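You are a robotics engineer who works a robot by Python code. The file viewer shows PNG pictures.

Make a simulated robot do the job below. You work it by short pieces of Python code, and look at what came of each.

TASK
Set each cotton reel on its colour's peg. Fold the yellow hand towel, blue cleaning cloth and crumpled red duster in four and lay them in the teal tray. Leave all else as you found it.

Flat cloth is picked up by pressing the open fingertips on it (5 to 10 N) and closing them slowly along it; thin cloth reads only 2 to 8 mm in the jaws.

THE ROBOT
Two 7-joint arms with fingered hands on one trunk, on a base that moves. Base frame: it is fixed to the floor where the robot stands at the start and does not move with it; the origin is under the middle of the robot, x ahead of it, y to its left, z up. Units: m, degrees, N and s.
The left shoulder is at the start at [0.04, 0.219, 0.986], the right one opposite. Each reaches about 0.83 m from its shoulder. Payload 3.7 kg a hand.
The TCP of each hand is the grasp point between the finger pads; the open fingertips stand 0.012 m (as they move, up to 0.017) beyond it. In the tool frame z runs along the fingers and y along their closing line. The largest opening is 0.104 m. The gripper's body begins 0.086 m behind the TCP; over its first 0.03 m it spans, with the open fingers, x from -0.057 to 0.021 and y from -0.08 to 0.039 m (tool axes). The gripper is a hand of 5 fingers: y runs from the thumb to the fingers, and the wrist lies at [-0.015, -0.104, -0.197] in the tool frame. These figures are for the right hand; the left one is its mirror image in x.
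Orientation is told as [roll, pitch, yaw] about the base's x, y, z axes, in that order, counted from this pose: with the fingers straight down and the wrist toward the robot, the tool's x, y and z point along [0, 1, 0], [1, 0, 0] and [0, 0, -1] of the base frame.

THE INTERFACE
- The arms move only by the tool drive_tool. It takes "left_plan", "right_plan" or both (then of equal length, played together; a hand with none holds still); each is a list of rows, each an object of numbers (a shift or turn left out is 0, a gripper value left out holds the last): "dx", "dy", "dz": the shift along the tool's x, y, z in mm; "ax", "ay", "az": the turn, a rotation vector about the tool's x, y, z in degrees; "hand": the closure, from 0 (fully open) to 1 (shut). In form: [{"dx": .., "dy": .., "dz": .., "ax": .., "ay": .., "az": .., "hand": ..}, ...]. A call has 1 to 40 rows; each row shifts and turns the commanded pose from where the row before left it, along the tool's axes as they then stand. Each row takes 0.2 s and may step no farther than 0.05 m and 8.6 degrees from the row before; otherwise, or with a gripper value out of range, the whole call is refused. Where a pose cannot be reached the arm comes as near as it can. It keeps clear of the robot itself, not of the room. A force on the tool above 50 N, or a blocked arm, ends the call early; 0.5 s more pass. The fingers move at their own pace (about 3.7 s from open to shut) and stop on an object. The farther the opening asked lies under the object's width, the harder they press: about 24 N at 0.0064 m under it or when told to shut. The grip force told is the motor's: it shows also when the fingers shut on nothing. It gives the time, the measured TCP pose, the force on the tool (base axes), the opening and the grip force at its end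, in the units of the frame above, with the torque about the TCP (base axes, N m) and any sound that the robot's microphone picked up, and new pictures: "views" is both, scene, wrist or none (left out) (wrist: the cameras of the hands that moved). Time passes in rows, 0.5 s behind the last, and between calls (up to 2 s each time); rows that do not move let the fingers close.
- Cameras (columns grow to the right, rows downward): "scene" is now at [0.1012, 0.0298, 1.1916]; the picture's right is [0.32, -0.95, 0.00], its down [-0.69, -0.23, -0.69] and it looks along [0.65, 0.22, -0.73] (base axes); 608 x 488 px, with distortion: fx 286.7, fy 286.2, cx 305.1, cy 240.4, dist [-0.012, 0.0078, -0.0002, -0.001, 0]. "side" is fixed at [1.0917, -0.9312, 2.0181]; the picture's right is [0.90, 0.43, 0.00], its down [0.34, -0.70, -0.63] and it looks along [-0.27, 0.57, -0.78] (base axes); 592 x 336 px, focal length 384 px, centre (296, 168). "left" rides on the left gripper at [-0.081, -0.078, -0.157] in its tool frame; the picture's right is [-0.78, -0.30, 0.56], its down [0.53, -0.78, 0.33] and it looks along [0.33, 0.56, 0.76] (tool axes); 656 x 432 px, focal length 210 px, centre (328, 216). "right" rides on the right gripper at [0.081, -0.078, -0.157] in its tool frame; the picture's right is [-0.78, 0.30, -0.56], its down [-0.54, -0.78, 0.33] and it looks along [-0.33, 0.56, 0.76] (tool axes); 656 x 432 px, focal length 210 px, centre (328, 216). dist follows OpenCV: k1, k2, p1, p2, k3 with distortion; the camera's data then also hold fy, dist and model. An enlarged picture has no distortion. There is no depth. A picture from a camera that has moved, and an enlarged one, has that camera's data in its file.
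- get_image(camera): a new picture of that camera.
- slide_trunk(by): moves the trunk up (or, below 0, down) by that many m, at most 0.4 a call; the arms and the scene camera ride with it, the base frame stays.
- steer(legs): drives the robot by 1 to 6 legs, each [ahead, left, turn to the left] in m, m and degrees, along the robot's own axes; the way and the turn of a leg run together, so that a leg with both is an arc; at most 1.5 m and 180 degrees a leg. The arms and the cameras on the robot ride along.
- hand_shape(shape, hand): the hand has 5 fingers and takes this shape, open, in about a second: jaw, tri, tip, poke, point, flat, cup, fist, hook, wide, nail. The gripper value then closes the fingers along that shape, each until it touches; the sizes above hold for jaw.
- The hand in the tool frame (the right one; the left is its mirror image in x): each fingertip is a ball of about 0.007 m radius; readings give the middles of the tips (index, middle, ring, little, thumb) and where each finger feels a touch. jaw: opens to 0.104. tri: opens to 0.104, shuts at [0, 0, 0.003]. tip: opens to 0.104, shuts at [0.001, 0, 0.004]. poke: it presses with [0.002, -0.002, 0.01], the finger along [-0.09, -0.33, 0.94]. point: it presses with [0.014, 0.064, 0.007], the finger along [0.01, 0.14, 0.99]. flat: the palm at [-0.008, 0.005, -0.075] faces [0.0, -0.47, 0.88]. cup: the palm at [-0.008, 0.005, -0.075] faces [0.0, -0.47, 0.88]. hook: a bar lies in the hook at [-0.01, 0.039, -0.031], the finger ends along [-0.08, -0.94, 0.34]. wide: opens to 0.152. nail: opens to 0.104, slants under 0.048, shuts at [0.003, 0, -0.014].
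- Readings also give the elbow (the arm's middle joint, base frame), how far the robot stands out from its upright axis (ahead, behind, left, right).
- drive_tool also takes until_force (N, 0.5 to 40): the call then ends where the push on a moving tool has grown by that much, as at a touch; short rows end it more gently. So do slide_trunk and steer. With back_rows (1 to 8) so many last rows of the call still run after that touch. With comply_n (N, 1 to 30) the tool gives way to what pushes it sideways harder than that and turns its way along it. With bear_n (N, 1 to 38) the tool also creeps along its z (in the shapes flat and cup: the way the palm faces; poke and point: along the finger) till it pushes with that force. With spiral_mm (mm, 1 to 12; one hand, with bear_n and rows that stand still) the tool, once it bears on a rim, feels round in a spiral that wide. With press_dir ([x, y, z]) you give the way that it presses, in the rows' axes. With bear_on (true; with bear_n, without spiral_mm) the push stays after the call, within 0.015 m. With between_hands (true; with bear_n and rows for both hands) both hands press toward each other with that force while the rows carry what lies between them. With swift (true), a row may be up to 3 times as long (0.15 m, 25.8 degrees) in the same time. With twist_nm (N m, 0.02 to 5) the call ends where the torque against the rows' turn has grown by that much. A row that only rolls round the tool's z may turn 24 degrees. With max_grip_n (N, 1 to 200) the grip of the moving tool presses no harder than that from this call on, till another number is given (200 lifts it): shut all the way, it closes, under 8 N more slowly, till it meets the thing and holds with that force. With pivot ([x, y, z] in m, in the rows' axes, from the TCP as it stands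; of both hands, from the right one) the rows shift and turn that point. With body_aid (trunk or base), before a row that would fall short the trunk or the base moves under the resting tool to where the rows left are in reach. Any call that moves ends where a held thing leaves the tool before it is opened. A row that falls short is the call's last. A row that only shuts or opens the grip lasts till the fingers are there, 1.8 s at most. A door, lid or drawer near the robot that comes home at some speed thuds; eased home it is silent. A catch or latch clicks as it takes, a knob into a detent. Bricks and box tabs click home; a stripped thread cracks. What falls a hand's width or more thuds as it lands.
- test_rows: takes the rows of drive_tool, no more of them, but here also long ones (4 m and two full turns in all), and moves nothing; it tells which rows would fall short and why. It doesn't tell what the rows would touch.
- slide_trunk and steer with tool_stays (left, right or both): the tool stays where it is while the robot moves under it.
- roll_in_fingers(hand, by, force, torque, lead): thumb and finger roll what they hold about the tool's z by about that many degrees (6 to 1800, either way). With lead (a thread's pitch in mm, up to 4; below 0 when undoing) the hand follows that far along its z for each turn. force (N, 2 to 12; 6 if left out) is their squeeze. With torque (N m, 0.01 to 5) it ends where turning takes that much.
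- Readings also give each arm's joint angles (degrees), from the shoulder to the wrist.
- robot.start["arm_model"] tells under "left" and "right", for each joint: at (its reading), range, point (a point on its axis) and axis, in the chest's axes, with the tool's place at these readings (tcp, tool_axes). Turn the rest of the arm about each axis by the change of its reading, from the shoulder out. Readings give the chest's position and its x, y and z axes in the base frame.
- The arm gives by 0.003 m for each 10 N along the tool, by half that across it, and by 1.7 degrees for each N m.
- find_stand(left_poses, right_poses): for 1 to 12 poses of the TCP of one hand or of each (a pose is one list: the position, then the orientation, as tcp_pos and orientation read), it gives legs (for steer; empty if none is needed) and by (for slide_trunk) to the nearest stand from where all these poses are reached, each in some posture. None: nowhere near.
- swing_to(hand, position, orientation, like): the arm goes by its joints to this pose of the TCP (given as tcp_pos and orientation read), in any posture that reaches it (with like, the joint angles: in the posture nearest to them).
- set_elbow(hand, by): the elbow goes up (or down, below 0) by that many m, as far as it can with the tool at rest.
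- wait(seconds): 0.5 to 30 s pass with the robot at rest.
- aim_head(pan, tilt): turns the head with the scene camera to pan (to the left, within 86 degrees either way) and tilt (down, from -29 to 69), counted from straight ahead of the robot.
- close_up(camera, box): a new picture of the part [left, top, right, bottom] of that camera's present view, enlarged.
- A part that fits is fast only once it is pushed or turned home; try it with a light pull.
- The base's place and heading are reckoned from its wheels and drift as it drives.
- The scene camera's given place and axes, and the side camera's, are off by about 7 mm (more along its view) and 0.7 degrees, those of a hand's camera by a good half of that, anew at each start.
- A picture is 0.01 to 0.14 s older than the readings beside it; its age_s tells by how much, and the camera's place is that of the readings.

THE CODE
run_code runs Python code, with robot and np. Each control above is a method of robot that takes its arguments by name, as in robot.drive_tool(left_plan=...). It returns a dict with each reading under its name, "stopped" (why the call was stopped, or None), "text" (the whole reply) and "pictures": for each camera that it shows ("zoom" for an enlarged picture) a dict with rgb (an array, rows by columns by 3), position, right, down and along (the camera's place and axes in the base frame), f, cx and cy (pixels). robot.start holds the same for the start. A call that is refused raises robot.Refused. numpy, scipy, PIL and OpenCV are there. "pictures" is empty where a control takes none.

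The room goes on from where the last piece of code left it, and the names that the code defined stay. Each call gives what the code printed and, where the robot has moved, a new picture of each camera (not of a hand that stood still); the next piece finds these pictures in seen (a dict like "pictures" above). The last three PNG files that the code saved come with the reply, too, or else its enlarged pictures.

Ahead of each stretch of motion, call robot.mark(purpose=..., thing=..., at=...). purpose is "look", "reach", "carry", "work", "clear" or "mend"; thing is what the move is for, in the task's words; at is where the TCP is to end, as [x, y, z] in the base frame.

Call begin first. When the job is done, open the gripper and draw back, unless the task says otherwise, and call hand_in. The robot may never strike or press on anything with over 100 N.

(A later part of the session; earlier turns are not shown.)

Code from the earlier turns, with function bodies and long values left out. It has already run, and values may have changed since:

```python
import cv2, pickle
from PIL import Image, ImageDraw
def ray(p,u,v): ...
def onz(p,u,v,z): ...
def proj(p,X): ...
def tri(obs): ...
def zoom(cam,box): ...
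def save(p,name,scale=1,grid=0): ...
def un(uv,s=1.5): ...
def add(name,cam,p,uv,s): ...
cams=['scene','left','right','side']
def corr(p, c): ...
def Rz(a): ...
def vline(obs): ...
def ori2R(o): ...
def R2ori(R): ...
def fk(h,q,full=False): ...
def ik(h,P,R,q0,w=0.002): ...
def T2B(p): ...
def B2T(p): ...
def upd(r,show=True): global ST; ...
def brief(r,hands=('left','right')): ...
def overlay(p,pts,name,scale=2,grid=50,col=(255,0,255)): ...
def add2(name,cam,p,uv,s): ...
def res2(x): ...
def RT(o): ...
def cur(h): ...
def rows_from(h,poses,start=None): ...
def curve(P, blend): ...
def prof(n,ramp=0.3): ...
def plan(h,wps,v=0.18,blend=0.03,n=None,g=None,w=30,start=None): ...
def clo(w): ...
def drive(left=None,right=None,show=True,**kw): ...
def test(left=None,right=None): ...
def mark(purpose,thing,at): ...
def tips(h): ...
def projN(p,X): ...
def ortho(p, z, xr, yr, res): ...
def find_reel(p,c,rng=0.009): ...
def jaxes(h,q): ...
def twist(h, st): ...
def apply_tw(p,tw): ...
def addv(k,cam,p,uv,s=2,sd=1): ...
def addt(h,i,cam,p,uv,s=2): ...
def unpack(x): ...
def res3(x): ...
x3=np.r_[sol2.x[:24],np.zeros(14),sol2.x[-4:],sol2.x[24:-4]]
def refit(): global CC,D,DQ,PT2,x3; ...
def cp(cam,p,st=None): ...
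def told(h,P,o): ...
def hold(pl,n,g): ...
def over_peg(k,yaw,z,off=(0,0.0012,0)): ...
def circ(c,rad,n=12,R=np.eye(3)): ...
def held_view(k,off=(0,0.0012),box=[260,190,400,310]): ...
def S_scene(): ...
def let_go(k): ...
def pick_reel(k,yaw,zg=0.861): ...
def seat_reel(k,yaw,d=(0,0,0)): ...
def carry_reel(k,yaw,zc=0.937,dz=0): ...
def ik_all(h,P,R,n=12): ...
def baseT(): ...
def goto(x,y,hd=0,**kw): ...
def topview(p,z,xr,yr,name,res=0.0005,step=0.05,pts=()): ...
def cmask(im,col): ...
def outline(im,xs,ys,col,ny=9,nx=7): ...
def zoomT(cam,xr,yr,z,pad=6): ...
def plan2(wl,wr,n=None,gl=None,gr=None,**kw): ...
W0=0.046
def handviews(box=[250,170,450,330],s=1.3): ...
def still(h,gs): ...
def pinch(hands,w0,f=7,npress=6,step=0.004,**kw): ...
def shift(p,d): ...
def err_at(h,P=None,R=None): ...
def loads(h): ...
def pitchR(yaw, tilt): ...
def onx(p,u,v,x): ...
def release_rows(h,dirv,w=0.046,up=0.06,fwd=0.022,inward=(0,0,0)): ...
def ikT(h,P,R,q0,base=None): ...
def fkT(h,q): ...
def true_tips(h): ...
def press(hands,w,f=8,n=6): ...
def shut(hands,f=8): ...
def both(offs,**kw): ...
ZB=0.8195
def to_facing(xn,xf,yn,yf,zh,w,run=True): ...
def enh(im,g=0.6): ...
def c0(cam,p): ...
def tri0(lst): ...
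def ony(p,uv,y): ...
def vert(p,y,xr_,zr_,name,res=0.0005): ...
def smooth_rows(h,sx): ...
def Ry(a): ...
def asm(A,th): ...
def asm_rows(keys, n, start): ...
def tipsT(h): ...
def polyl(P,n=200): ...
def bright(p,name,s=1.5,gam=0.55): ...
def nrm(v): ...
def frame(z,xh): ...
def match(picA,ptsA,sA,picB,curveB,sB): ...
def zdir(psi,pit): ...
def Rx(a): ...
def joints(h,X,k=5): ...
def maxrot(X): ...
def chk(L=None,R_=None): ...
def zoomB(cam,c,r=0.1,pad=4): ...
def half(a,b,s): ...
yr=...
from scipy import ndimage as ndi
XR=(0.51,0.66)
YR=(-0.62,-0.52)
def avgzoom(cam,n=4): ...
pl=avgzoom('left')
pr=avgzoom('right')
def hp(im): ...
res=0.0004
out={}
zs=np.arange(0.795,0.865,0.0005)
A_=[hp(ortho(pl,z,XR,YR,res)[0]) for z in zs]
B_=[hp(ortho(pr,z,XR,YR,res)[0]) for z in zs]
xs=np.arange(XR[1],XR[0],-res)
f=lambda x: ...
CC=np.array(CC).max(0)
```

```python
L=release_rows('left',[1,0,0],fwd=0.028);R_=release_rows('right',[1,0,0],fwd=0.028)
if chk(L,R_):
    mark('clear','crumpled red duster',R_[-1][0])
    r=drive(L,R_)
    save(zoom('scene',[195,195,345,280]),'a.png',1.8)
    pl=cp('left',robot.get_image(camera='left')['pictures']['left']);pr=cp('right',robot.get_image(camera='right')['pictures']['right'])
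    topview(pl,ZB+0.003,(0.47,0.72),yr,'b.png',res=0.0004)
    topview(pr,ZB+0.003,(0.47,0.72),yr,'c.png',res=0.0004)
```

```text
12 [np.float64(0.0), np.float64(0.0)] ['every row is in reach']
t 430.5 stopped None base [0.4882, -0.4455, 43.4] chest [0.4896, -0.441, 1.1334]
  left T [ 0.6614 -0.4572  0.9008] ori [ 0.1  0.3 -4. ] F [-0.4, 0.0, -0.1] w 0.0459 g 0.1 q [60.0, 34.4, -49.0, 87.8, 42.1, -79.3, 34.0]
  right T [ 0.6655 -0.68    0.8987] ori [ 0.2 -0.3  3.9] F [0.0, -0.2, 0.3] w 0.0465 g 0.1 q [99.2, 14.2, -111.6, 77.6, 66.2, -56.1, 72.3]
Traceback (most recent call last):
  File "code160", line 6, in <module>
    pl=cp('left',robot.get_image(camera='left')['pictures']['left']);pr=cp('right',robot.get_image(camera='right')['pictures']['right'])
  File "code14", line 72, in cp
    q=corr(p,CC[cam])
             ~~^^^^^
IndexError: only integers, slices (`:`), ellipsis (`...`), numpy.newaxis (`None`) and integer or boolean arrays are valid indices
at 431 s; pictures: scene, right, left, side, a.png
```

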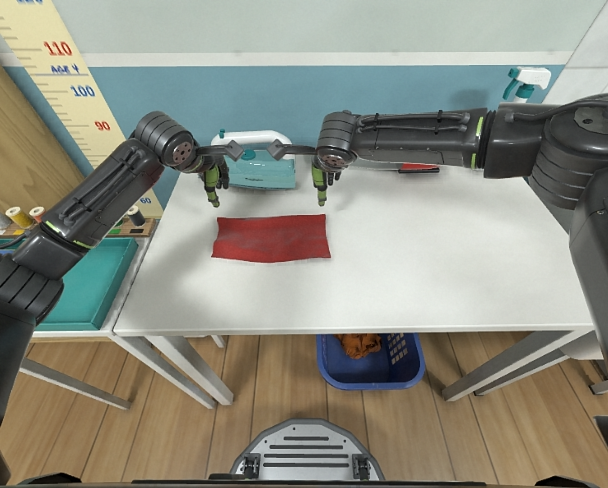

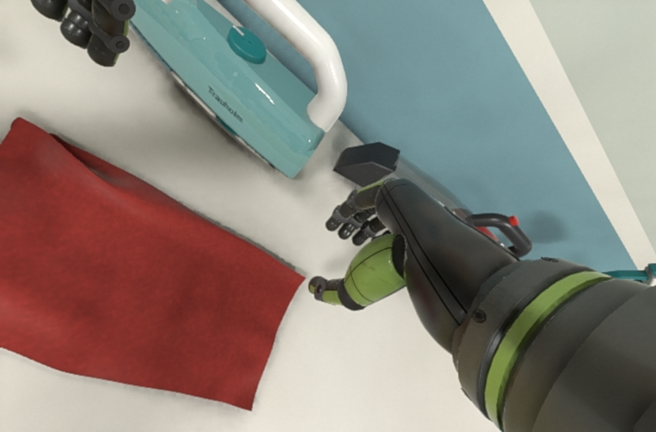

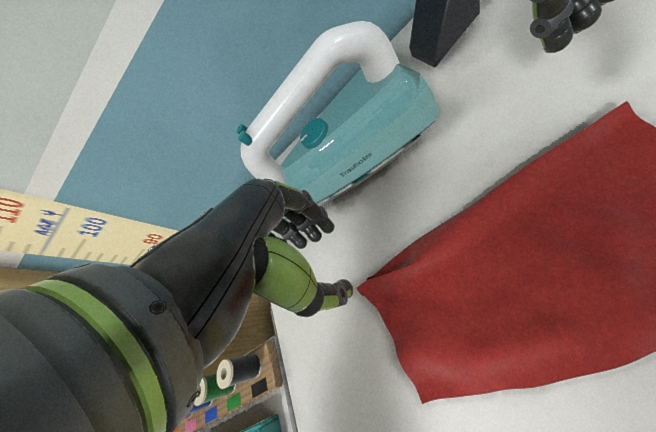

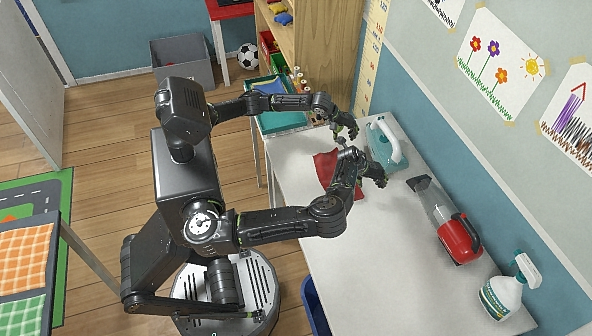

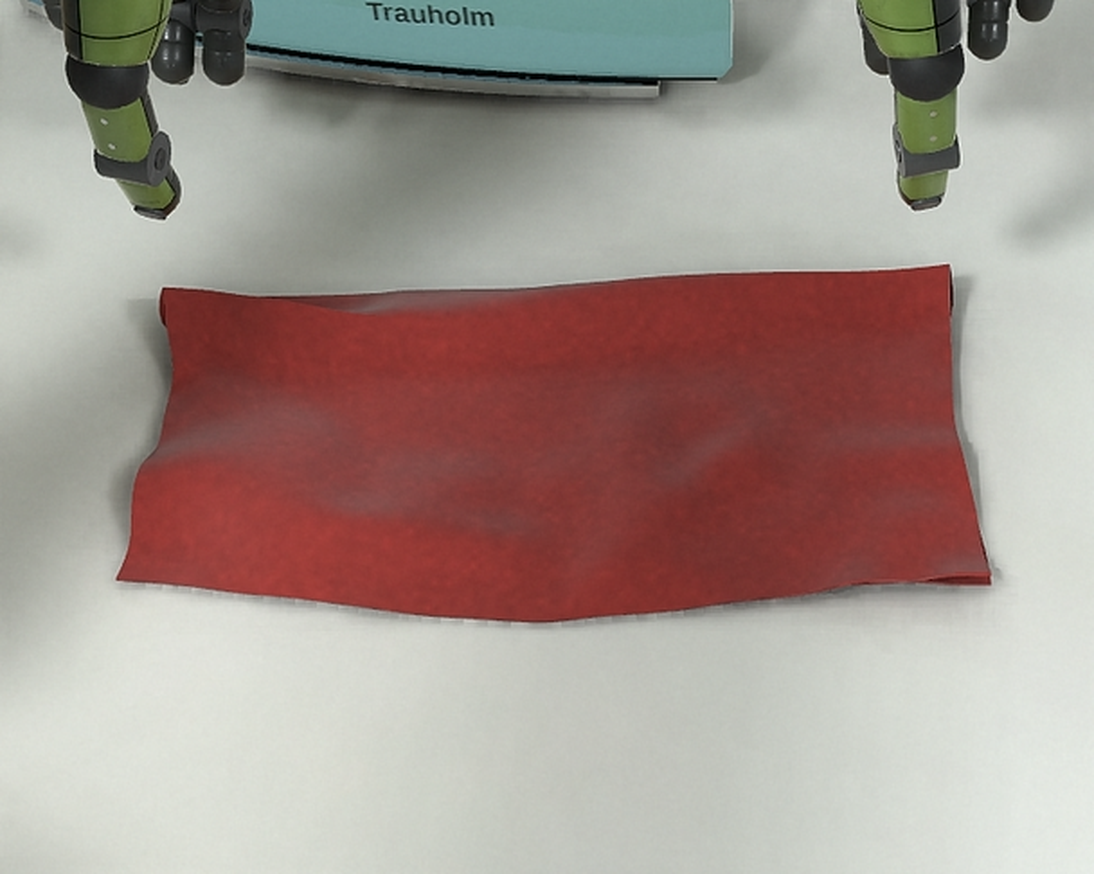

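```python
import linecache
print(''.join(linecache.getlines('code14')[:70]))
CC=dict(zip(cams,unpack(x3)[0]))
for c in cams: print(c,np.round(CC[c][:3]*1000,1),np.round(np.degrees(CC[c][3:]),2))
pl=cp('left',seen['left']);pr=cp('right',seen['right'])
topview(pl,ZB+0.004,(0.47,0.72),yr,'a.png',res=0.0004)
topview(pr,ZB+0.004,(0.47,0.72),yr,'b.png',res=0.0004)
topview(zoomT('scene',(0.47,0.72),yr,ZB),ZB+0.004,(0.47,0.72),yr,'c.png',res=0.0004)
```

```text
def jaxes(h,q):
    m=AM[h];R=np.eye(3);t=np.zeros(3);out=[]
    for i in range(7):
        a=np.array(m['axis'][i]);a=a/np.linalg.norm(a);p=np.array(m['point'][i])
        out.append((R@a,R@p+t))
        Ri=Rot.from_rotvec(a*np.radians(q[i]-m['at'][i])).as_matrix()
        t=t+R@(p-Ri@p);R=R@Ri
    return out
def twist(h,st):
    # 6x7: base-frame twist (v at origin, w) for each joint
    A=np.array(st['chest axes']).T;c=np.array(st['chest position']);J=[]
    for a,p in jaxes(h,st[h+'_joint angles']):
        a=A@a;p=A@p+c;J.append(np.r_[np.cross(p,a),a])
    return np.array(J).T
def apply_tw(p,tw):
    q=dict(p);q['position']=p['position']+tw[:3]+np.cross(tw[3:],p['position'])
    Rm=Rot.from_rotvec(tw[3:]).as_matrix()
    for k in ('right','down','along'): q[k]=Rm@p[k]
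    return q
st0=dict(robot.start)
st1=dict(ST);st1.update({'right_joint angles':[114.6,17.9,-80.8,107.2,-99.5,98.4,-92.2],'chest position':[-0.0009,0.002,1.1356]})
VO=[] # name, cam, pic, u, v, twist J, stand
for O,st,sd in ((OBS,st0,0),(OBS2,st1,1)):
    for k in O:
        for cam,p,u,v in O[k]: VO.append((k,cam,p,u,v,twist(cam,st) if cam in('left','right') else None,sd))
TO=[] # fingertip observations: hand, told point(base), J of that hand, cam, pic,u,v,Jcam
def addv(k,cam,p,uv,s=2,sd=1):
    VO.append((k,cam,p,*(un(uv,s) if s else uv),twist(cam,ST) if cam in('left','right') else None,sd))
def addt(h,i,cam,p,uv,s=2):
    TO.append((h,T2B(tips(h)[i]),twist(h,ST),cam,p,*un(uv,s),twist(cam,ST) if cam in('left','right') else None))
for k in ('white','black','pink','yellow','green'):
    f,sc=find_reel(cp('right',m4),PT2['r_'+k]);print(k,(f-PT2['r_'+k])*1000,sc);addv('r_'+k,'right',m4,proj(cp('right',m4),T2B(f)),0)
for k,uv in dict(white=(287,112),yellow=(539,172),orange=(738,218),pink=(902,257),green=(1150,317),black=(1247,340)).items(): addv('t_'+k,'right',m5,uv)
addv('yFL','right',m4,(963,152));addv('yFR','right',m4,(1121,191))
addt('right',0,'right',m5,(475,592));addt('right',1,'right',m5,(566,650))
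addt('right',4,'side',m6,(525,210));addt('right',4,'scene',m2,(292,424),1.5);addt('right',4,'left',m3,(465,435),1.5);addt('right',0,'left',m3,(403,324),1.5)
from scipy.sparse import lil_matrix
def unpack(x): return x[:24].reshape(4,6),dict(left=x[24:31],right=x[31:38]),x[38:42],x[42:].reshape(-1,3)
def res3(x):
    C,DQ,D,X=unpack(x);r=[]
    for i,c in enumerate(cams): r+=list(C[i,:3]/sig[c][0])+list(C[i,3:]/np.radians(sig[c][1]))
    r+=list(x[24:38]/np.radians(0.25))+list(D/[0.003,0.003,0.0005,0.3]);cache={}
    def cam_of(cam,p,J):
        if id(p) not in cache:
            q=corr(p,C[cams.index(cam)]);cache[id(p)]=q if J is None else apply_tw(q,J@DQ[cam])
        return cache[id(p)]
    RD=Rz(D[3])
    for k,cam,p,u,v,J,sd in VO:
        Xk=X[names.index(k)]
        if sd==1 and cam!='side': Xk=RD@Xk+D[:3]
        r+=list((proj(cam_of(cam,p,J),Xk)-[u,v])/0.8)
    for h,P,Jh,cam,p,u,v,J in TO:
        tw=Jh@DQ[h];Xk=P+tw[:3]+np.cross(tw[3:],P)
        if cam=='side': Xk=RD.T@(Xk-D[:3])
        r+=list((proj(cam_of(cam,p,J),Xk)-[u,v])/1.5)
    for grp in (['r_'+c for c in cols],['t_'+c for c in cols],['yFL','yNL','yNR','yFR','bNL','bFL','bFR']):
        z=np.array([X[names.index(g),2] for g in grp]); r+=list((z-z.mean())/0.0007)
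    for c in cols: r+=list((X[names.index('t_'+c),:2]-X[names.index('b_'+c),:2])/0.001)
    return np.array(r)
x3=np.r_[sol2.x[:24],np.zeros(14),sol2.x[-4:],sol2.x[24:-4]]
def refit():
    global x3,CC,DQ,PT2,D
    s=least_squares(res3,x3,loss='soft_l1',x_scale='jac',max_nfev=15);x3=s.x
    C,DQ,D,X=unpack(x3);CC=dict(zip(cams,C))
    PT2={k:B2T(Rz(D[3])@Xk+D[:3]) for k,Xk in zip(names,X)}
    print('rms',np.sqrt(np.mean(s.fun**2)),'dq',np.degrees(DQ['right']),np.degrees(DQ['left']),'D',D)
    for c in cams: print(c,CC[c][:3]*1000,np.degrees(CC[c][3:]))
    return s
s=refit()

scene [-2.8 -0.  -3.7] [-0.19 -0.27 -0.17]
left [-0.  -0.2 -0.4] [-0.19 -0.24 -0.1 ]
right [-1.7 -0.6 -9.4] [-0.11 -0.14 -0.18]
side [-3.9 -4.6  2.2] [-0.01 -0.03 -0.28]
at 431 s; pictures: a.png, b.png, c.png
```

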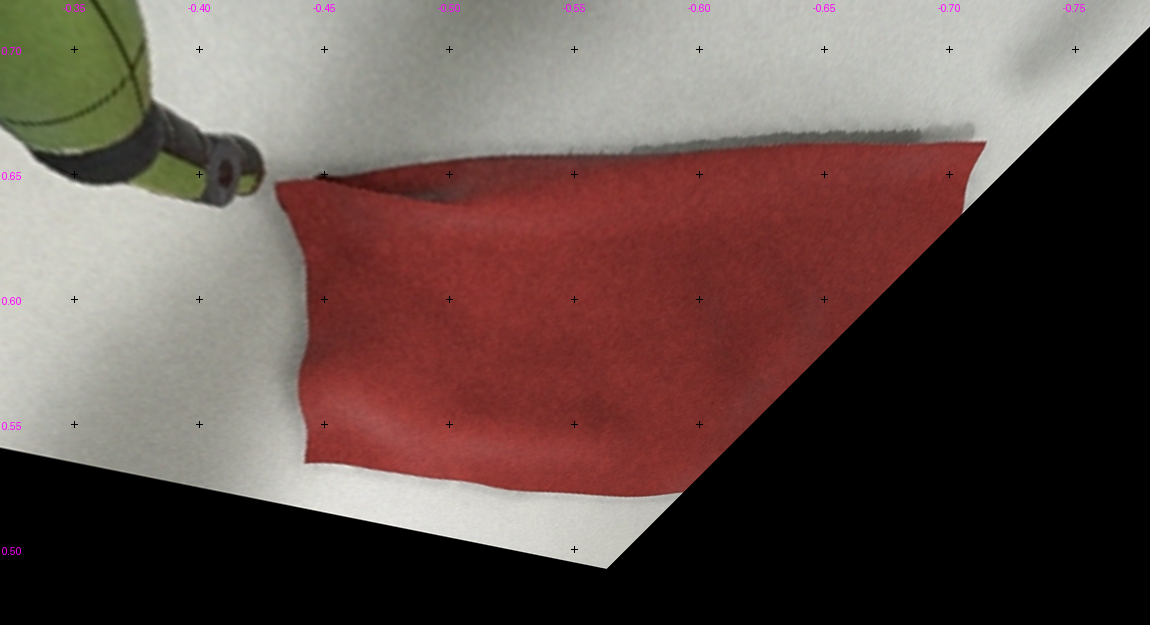

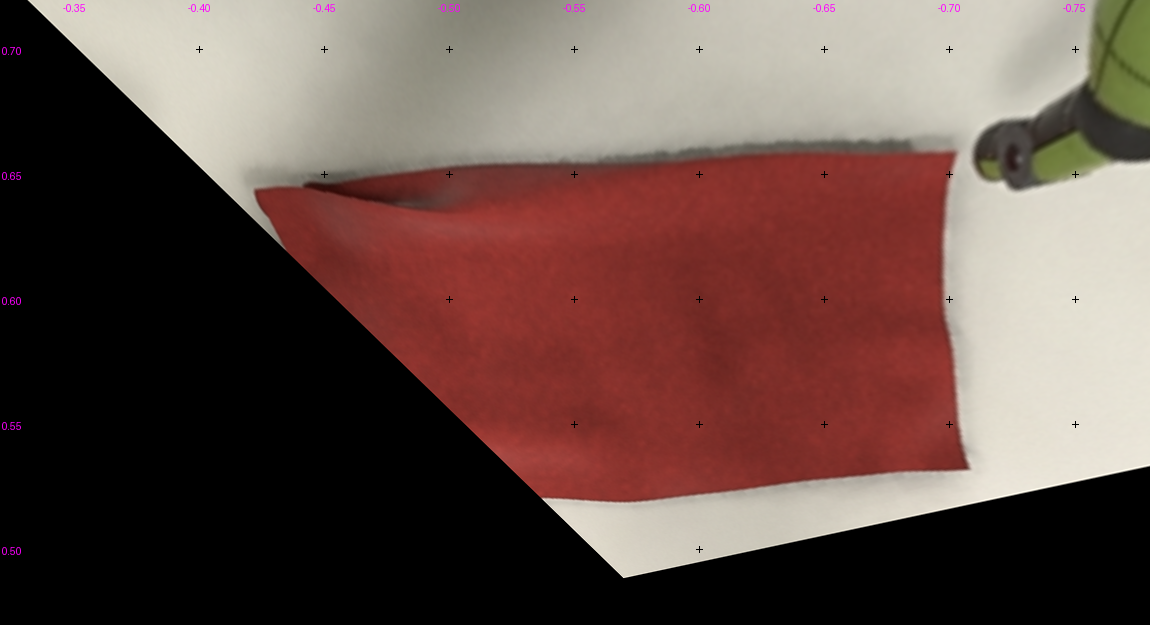

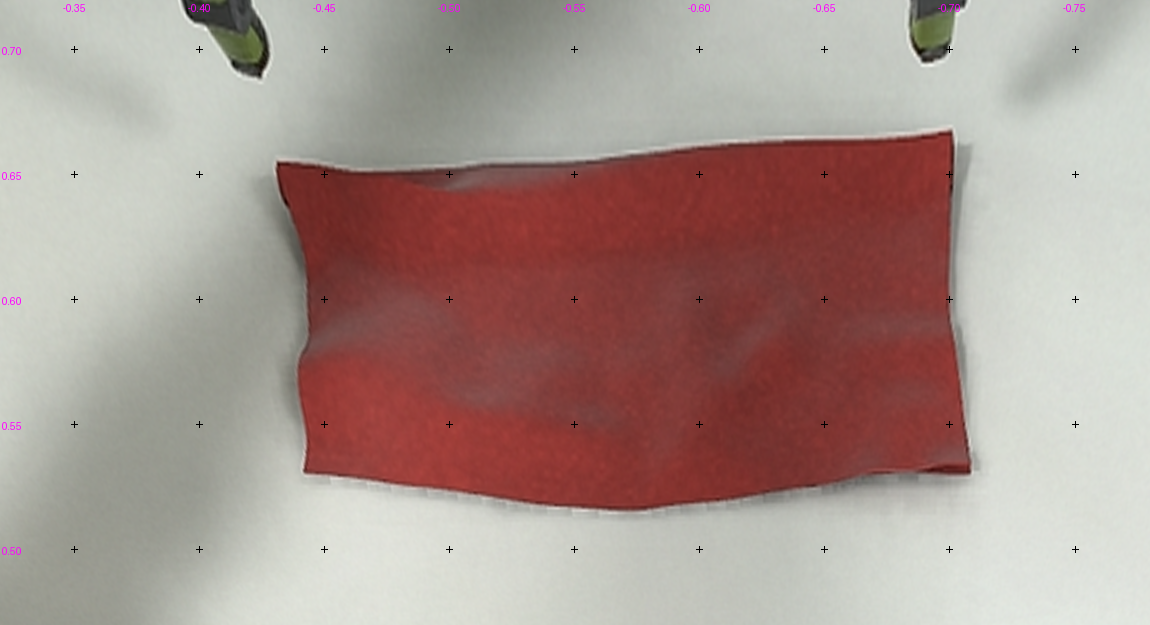

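```python
def hmap(XR,YR,z0=0.812,z1=0.852,rs=0.0005,n=3,win=(15,25),shs=range(-10,11,2),cams_=('left','right')):
    P=[]
    for cam in cams_:
        ps=[zoomT(cam,XR,YR,0.825) for _ in range(n)];p=dict(ps[0]);p['rgb']=np.mean([q['rgb'].astype(np.float32) for q in ps],0);P.append(p)
    def hp_(im):
        a=np.log(np.clip(im[...,0].astype(np.float32),5,255));a=ndi.gaussian_filter(a,1.0);return np.clip(a-ndi.gaussian_filter(a,5),-0.02,0.02)
    Z=np.arange(z0,z1,0.0005)
    A=[hp_(ortho(P[0],z,XR,YR,rs)[0]) for z in Z];B=[hp_(ortho(P[1],z,XR,YR,rs)[0]) for z in Z]
    F=lambda x:ndi.uniform_filter(x,win)
    sc={}
    for sh in shs:
        sc[sh]=np.array([F(a*np.roll(b,sh,0))/np.sqrt(F(a*a)*F(np.roll(b,sh,0)**2)+1e-12) for a,b in zip(A,B)])
    bs=max(sc,key=lambda s:sc[s].max(0).mean());print('shift',bs)
    V=np.max([np.array([F(a*np.roll(b,sh,0))/np.sqrt(F(a*a)*F(np.roll(b,sh,0)**2)+1e-12) for a,b in zip(A,B)]) for sh in (bs-1,bs,bs+1)],0)
    return Z[V.argmax(0)],V.max(0),np.arange(XR[1],XR[0],-rs),np.arange(YR[1],YR[0],-rs)
def showh(Hm,Q,xs,ys,name,z0=0.818,z1=0.846,qmin=0.6,s=2):
    im=cv2.applyColorMap((np.clip((Hm-z0)/(z1-z0),0,1)*255).astype(np.uint8),cv2.COLORMAP_TURBO)[...,::-1].copy();im[Q<qmin]=90
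    I=Image.fromarray(im).resize((im.shape[1]*s,im.shape[0]*s),0);d=ImageDraw.Draw(I);rs=abs(xs[1]-xs[0])
    for x in np.arange(np.ceil(xs[-1]/0.02)*0.02,xs[0],0.02): d.text((2,(xs[0]-x)/rs*s-5),'%.2f'%x,fill=(255,255,255))
    for y in np.arange(np.ceil(ys[-1]/0.02)*0.02,ys[0],0.02): d.text(((ys[0]-y)/rs*s-12,2),'%.2f'%y,fill=(255,255,255))
    I.save(name)
Hm,Q,xs,ys=hmap((0.505,0.67),(-0.70,-0.44))
showh(Hm,Q,xs,ys,'a.png')
for i in range(20,len(xs)-10,10):
    print('%.3f'%xs[i],['%.4f(%.2f)'%(Hm[i,j],Q[i,j]) for j in (120,180,240,270,320,380)])
print(ys[[120,180,240,270,320,380]])
```

```text
shift -6
0.660 ['0.8310(0.97)', '0.8345(0.99)', '0.8375(0.99)', '0.8400(0.99)', '0.8485(0.98)', '0.8450(0.97)']
0.655 ['0.8395(0.98)', '0.8490(0.99)', '0.8515(0.98)', '0.8470(0.98)', '0.8480(0.96)', '0.8450(0.98)']
0.650 ['0.8365(0.91)', '0.8515(0.92)', '0.8405(0.92)', '0.8435(0.98)', '0.8505(0.96)', '0.8430(0.99)']
0.645 ['0.8145(0.93)', '0.8510(0.80)', '0.8420(0.77)', '0.8430(0.93)', '0.8430(0.89)', '0.8415(0.86)']
0.640 ['0.8300(0.97)', '0.8415(0.89)', '0.8430(0.89)', '0.8420(0.89)', '0.8395(0.87)', '0.8375(0.90)']
0.635 ['0.8375(1.00)', '0.8415(0.87)', '0.8390(0.89)', '0.8390(0.89)', '0.8375(0.88)', '0.8365(0.90)']
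0.630 ['0.8505(0.98)', '0.8380(0.93)', '0.8360(0.84)', '0.8355(0.80)', '0.8345(0.90)', '0.8350(0.89)']
0.625 ['0.8355(0.92)', '0.8350(0.91)', '0.8320(0.90)', '0.8325(0.84)', '0.8340(0.89)', '0.8350(0.82)']
0.620 ['0.8330(0.88)', '0.8305(0.88)', '0.8315(0.88)', '0.8320(0.88)', '0.8340(0.79)', '0.8350(0.92)']
0.615 ['0.8320(0.91)', '0.8305(0.93)', '0.8315(0.87)', '0.8315(0.88)', '0.8330(0.85)', '0.8345(0.96)']
0.610 ['0.8305(0.84)', '0.8305(0.91)', '0.8315(0.86)', '0.8325(0.94)', '0.8340(0.89)', '0.8345(0.94)']
0.605 ['0.8300(0.90)', '0.8305(0.88)', '0.8310(0.87)', '0.8320(0.87)', '0.8340(0.84)', '0.8355(0.92)']
0.600 ['0.8310(0.82)', '0.8305(0.92)', '0.8315(0.92)', '0.8320(0.91)', '0.8345(0.88)', '0.8360(0.93)']
0.595 ['0.8330(0.93)', '0.8300(0.95)', '0.8315(0.93)', '0.8320(0.93)', '0.8345(0.87)', '0.8370(0.92)']
0.590 ['0.8355(0.91)', '0.8310(0.97)', '0.8315(0.90)', '0.8325(0.92)', '0.8355(0.89)', '0.8380(0.93)']
0.585 ['0.8355(0.92)', '0.8315(0.93)', '0.8320(0.92)', '0.8325(0.92)', '0.8355(0.90)', '0.8375(0.89)']
0.580 ['0.8365(0.86)', '0.8325(0.89)', '0.8320(0.96)', '0.8330(0.88)', '0.8365(0.89)', '0.8355(0.68)']
0.575 ['0.8475(0.14)', '0.8340(0.92)', '0.8325(0.92)', '0.8345(0.90)', '0.8380(0.93)', '0.8345(0.38)']
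0.570 ['0.8515(0.32)', '0.8350(0.94)', '0.8325(0.92)', '0.8340(0.90)', '0.8380(0.94)', '0.8165(0.33)']
0.565 ['0.8470(0.08)', '0.8355(0.95)', '0.8325(0.95)', '0.8335(0.91)', '0.8380(0.90)', '0.8285(0.43)']
0.560 ['0.8410(0.31)', '0.8370(0.92)', '0.8325(0.97)', '0.8325(0.94)', '0.8380(0.89)', '0.8125(0.01)']
0.555 ['0.8315(0.22)', '0.8385(0.96)', '0.8345(0.96)', '0.8325(0.90)', '0.8380(0.87)', '0.8265(0.07)']
0.550 ['0.8320(0.08)', '0.8380(0.77)', '0.8350(0.96)', '0.8330(0.89)', '0.8365(0.47)', '0.8220(0.20)']
0.545 ['0.8510(0.00)', '0.8380(0.69)', '0.8350(0.94)', '0.8330(0.89)', '0.8120(0.07)', '0.8120(0.23)']
0.540 ['0.8410(0.00)', '0.8270(0.56)', '0.8335(0.94)', '0.8325(0.91)', '0.8190(0.32)', '0.8120(0.45)']
0.535 ['0.8310(0.00)', '0.8515(0.42)', '0.8320(0.95)', '0.8325(0.91)', '0.8470(0.40)', '0.8120(0.05)']
0.530 ['0.8195(0.00)', '0.8365(0.63)', '0.8310(0.93)', '0.8320(0.86)', '0.8315(0.69)', '0.8210(0.00)']
0.525 ['0.8120(0.00)', '0.8155(0.48)', '0.8405(0.90)', '0.8415(0.97)', '0.8150(0.12)', '0.8120(0.00)']
0.520 ['0.8120(0.00)', '0.8515(-0.00)', '0.8160(0.96)', '0.8335(0.93)', '0.8515(-0.00)', '0.8120(0.00)']
0.515 ['0.8120(0.00)', '0.8395(0.00)', '0.8135(0.99)', '0.8135(0.96)', '0.8315(0.01)', '0.8120(0.00)']
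0.510 ['0.8360(0.47)', '0.8515(0.41)', '0.8135(0.59)', '0.8120(0.63)', '0.8170(0.02)', '0.8465(0.00)']
[-0.5   -0.53  -0.56  -0.575 -0.6   -0.63 ]
at 431 s; pictures: a.png
```

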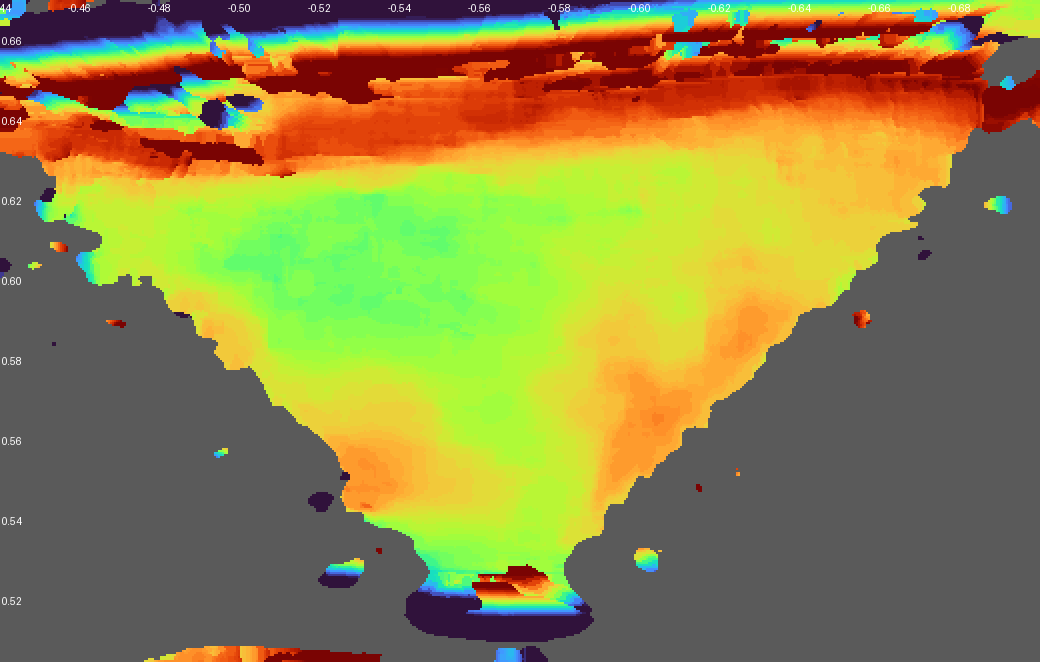

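```python
mark('reach','crumpled red duster',[0.53,-0.574,0.848])
GL=told('left',[0.626,-0.570,0.845],-90);GR=told('right',[0.528,-0.574,0.850],90);pL,_=cur('left');pR,_=cur('right')
L,R_=plan2([([GL[0]+0.012,GL[1]+0.085,pL[2]],-58),(GL+[0,0.012,0.04],-88),(GL,-90)],[([GR[0]+0.012,GR[1]-0.09,pR[2]],58),(GR+[0,-0.012,0.04],88),(GR,90)],gl=clo(W0),gr=clo(W0),v=0.15,w=38,blend=0.04,n=20)
if chk(L,R_):
    r=drive(L,R_)
    for h,nm in (('left','a.png'),('right','b.png')):
        p_=cp(h,robot.get_image(camera=h)['pictures'][h]);tp=tipsT(h);print(h,np.round(tp,4))
        topview(p_,ZB+0.005,(0.47,0.72),yr,nm,res=0.0004,pts=[tp[0],tp[1],tp[4]])
```

```text
20 [np.float64(6.2), np.float64(6.2)] ['every row is in reach']
t 435.1 stopped None base [0.4882, -0.4455, 43.4] chest [0.4898, -0.4412, 1.1345]
  left T [ 0.6258 -0.5737  0.85  ] ori [ -0.1  -0.2 -90. ] F [-0.3, 0.0, 0.0] w 0.0459 g 0.0 q [64.0, 18.2, -50.0, 56.9, 85.0, -82.4, -62.9]
  right T [ 0.5271 -0.5698  0.8505] ori [ 0.3  0.1 90.3] F [-0.3, -0.2, 0.1] w 0.0465 g 0.0 q [85.3, 12.7, -99.0, 77.5, 108.1, -46.8, -34.7]
left [[ 0.6198 -0.5998  0.8414]
 [ 0.6377 -0.6001  0.8412]
 [ 0.6543 -0.5998  0.8453]
 [ 0.6698 -0.6021  0.857 ]
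 [ 0.6268 -0.5391  0.8425]]
right [[ 0.5212 -0.5443  0.8453]
 [ 0.5384 -0.544   0.8444]
 [ 0.5552 -0.5433  0.849 ]
 [ 0.5705 -0.5407  0.8598]
 [ 0.5276 -0.6064  0.846 ]]
at 435 s; pictures: scene, right, left, side, a.png, b.png
```

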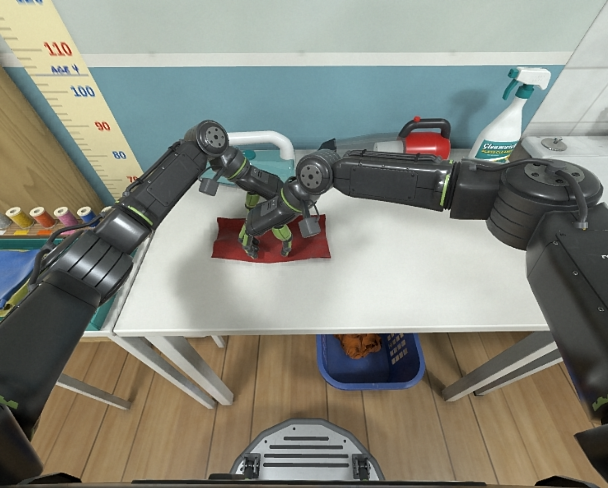

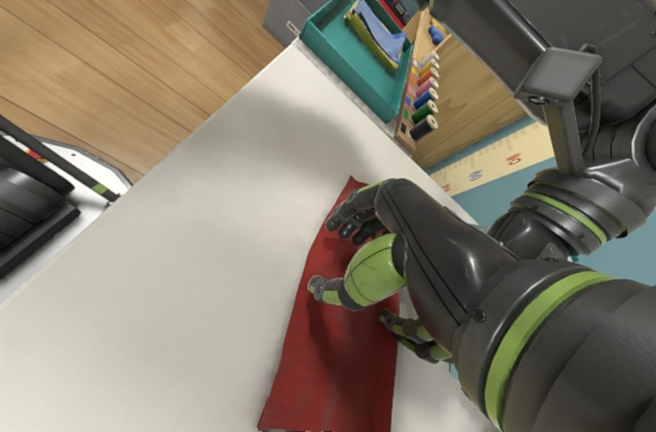

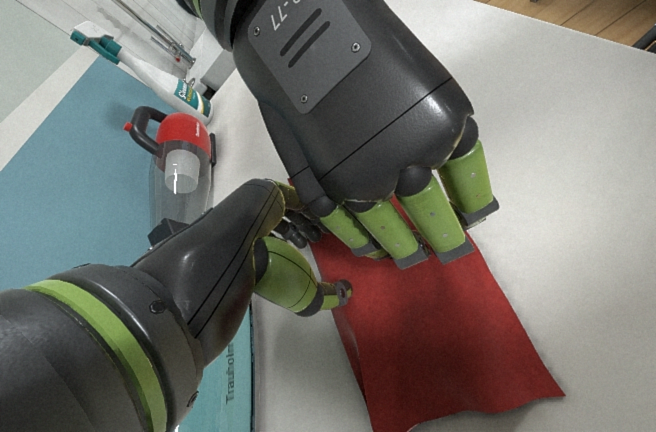

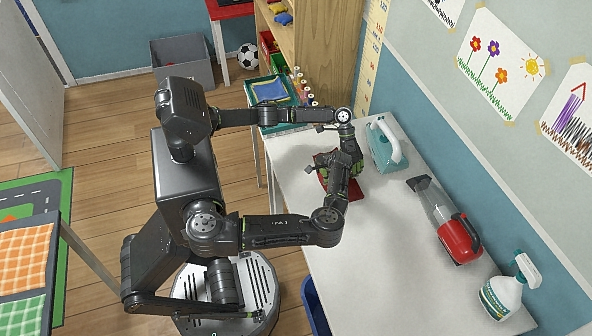

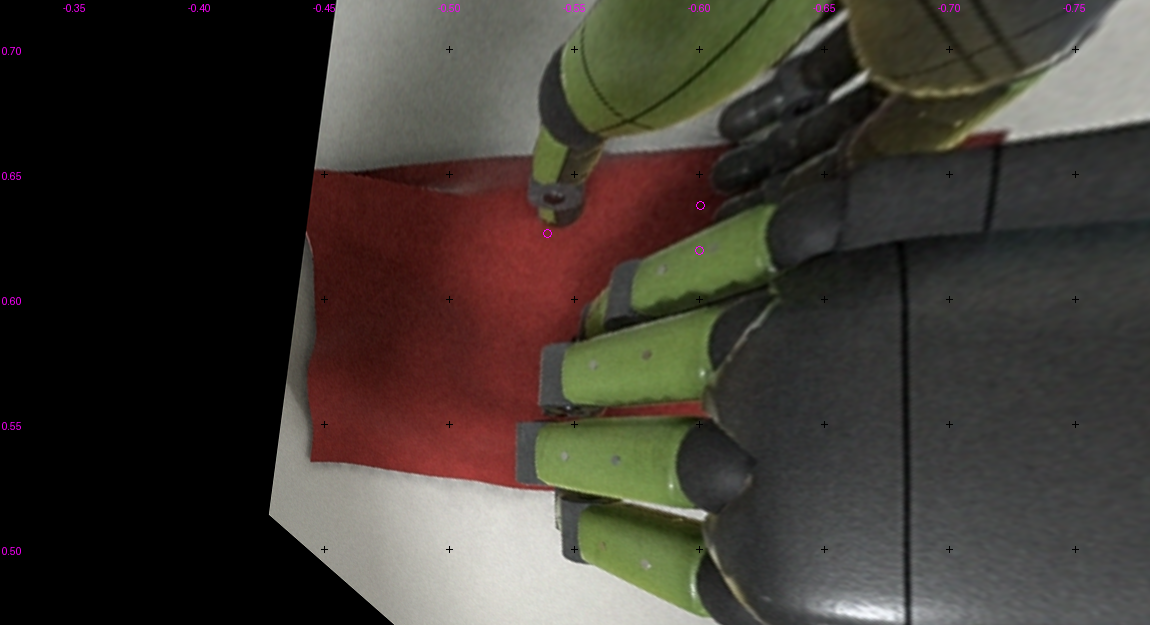

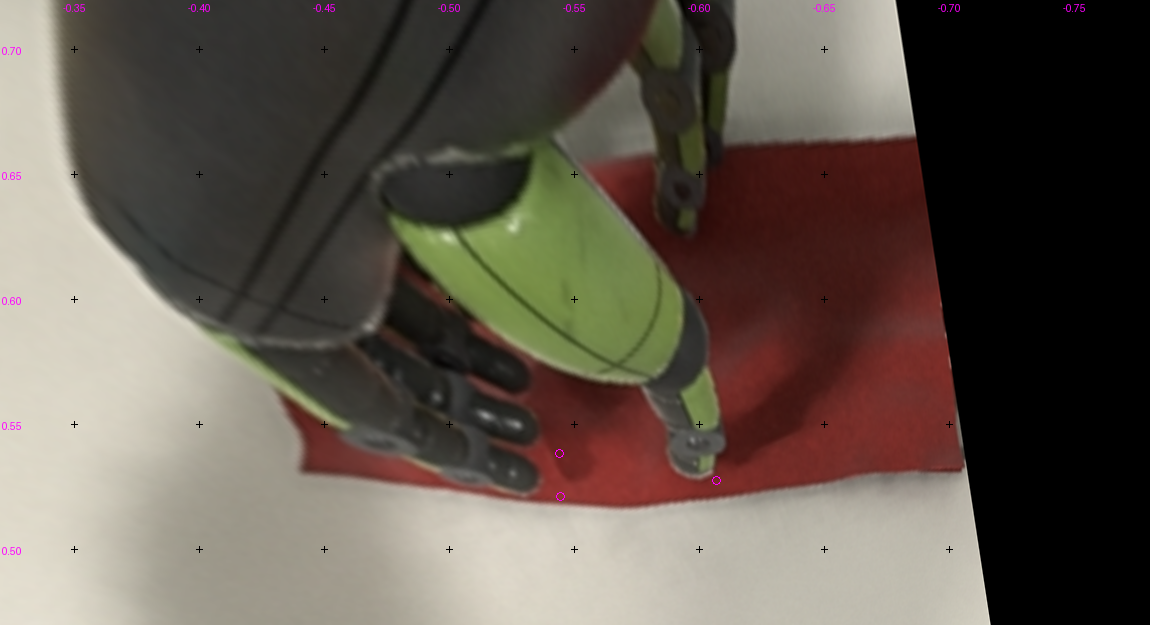

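```python
pL,RL=cur('left');g=clo(W0)
L=[(pL+[0,0,-0.004],RL,g)]+[(pL+[0,0,-0.006],RL,g)]*4+[(pL+[0.020*u,0,-0.006],RL,g) for u in prof(7)]
mark('work','crumpled red duster',pL+[0.02,0,-0.012])
r=drive(L,bear_n=3,bear_on=True);loads('left')
def look2(XR=(0.47,0.72)):
    for h,nm in (('left','a.png'),('right','b.png')):
        p_=cp(h,robot.get_image(camera=h)['pictures'][h]);tp=tipsT(h)
        topview(p_,ZB+0.004,XR,yr,nm,res=0.0004,pts=[tp[0],tp[1],tp[4]])
    save(zoom('scene',[195,195,345,280]),'c.png',1.8)
look2()
```

```text
t 437.8 stopped None base [0.4882, -0.4455, 43.4] chest [0.4895, -0.4417, 1.1347]
  left T [ 0.6448 -0.5742  0.8375] ori [ -0.1  -0.4 -90. ] F [-0.9, -0.6, 4.0] w 0.0452 g 0.0 q [66.0, 14.2, -49.8, 46.2, 84.8, -81.7, -69.3]
left F(T) [-1.2254  0.5522  7.13  ] F now [-1.0663  0.1818  4.    ] M tool [-0.0993 -0.0115  0.0201] tips [[-0.0069, 0.0299, 0.0038], [0.011, 0.0302, 0.004], [0.0278, 0.031, 0.0004], [0.0431, 0.0323, -0.0119], [0.0001, -0.0308, 0.0025]]
at 438 s; pictures: scene, left, side, a.png, b.png, c.png
```

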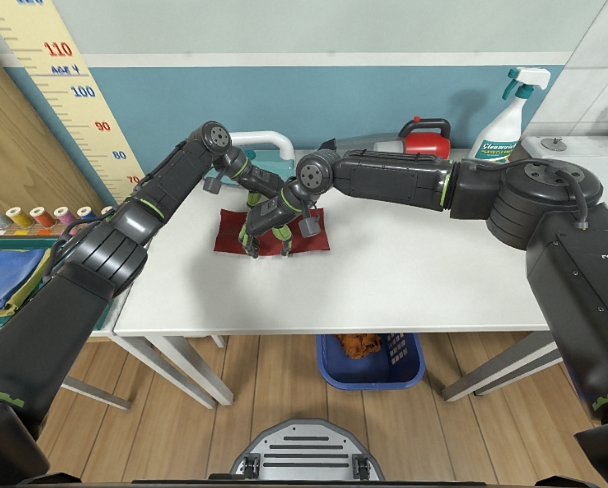

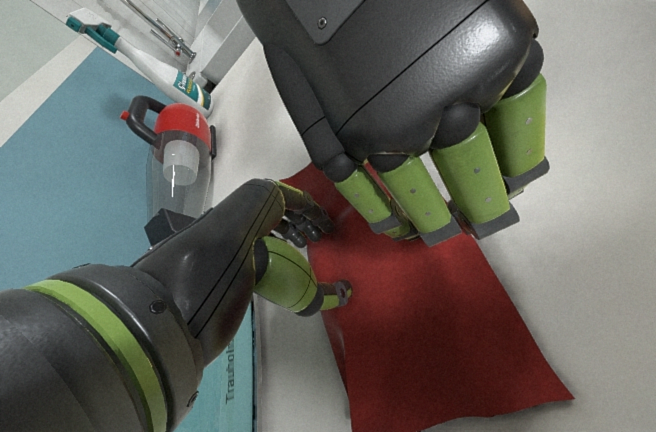

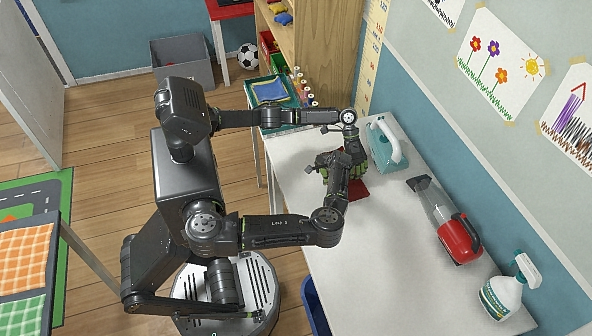

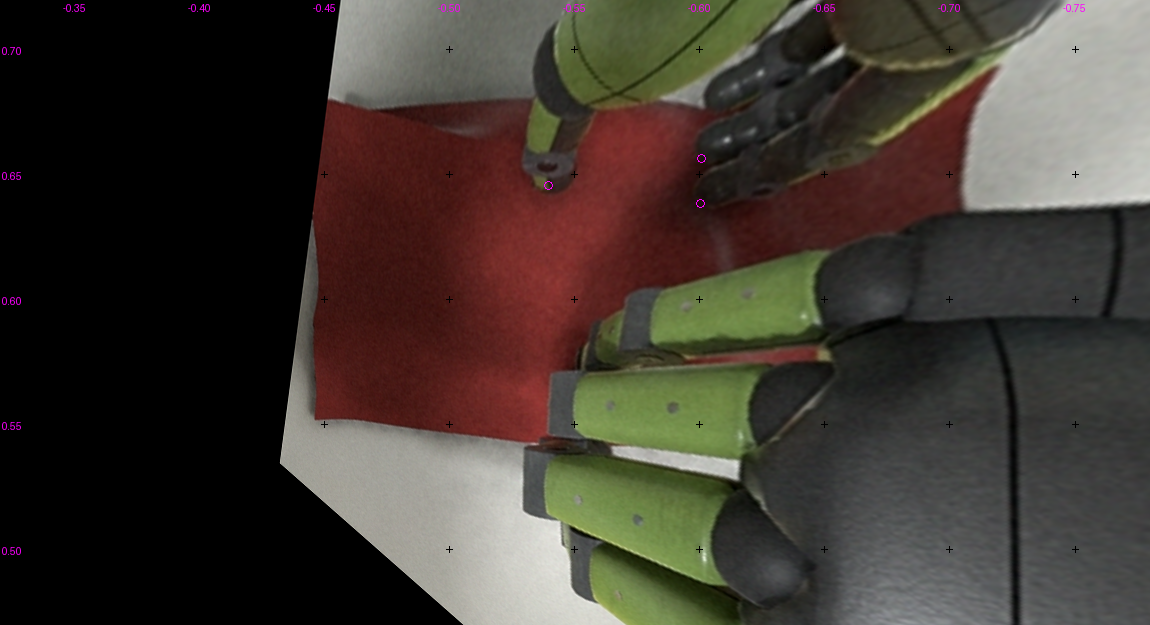

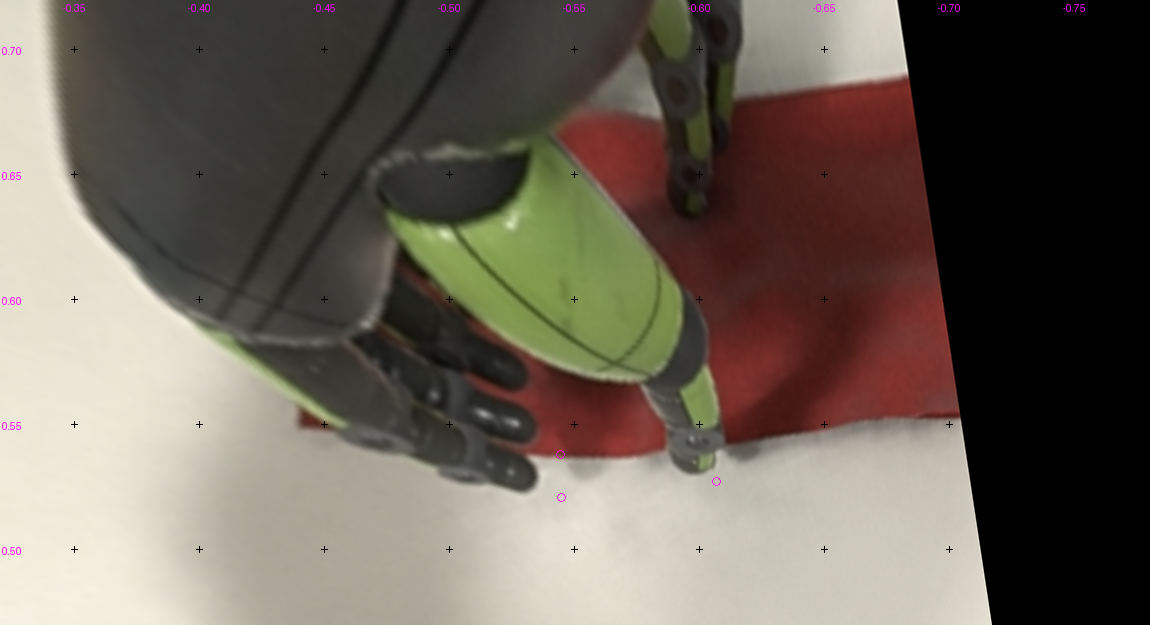

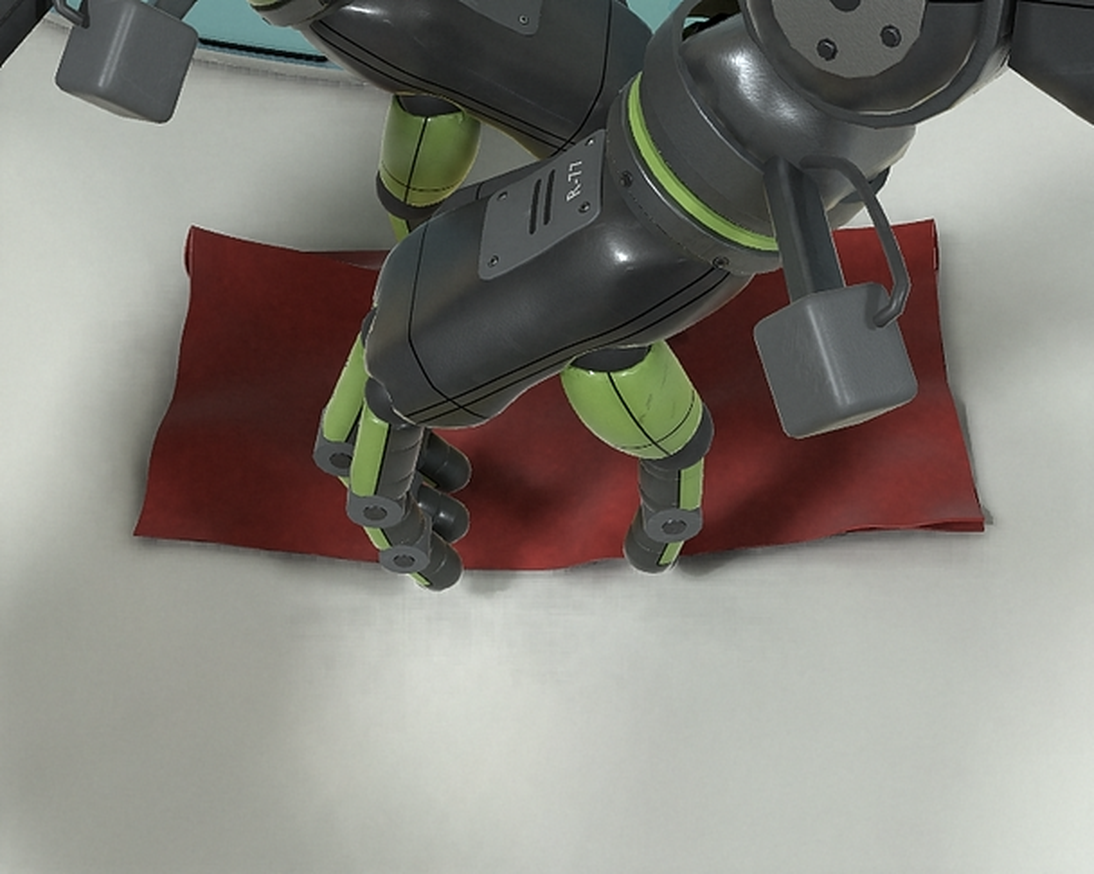

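```python
pL,RL=cur('left');pR,RR=cur('right');g=clo(W0)
def repos(xn,xf,yn=-0.574,yf=-0.571,zl=0.846,zr=0.842):
    GL=told('left',[xf,yf,zl],-90);GR=told('right',[xn,yn,zr],90)
    L=plan('left',[(pL+[0,0,0.017],-90),([GL[0],GL[1],pL[2]+0.019],-90),(GL,-90)],n=7,g=g,blend=0.008)
    R_=plan('right',[([GR[0]-0.004,GR[1],pR[2]],90),(GR,90)],n=6,g=g,blend=0.01);R_=[(pR,RR,g)]+R_
    return L,R_
for xn,xf in ((0.570,0.664),(0.574,0.664),(0.578,0.664),(0.582,0.664)):
    L,R_=repos(xn,xf);print(xn,xf);chk(L+[(L[-1][0],L[-1][1],1.0)],R_+[(R_[-1][0],R_[-1][1],1.0)])
save(zoomB('right',[0.56,-0.62,0.825],[0.04,0.1,0.01]),'a.png',1.6)
save(zoomB('scene',[0.55,-0.575,0.825],[0.02,0.07,0.01]),'b.png',1.6)
```

```text
0.57 0.664
8 [np.float64(0.2), np.float64(0.2)] ['every row is in reach']
0.574 0.664
8 [np.float64(0.2), np.float64(0.2)] ['every row is in reach']
0.578 0.664
8 [np.float64(0.2), np.float64(0.1)] ['every row is in reach']
0.582 0.664
8 [np.float64(0.2), np.float64(0.1)] ['every row is in reach']
at 438 s; pictures: scene, side, a.png, b.png
```

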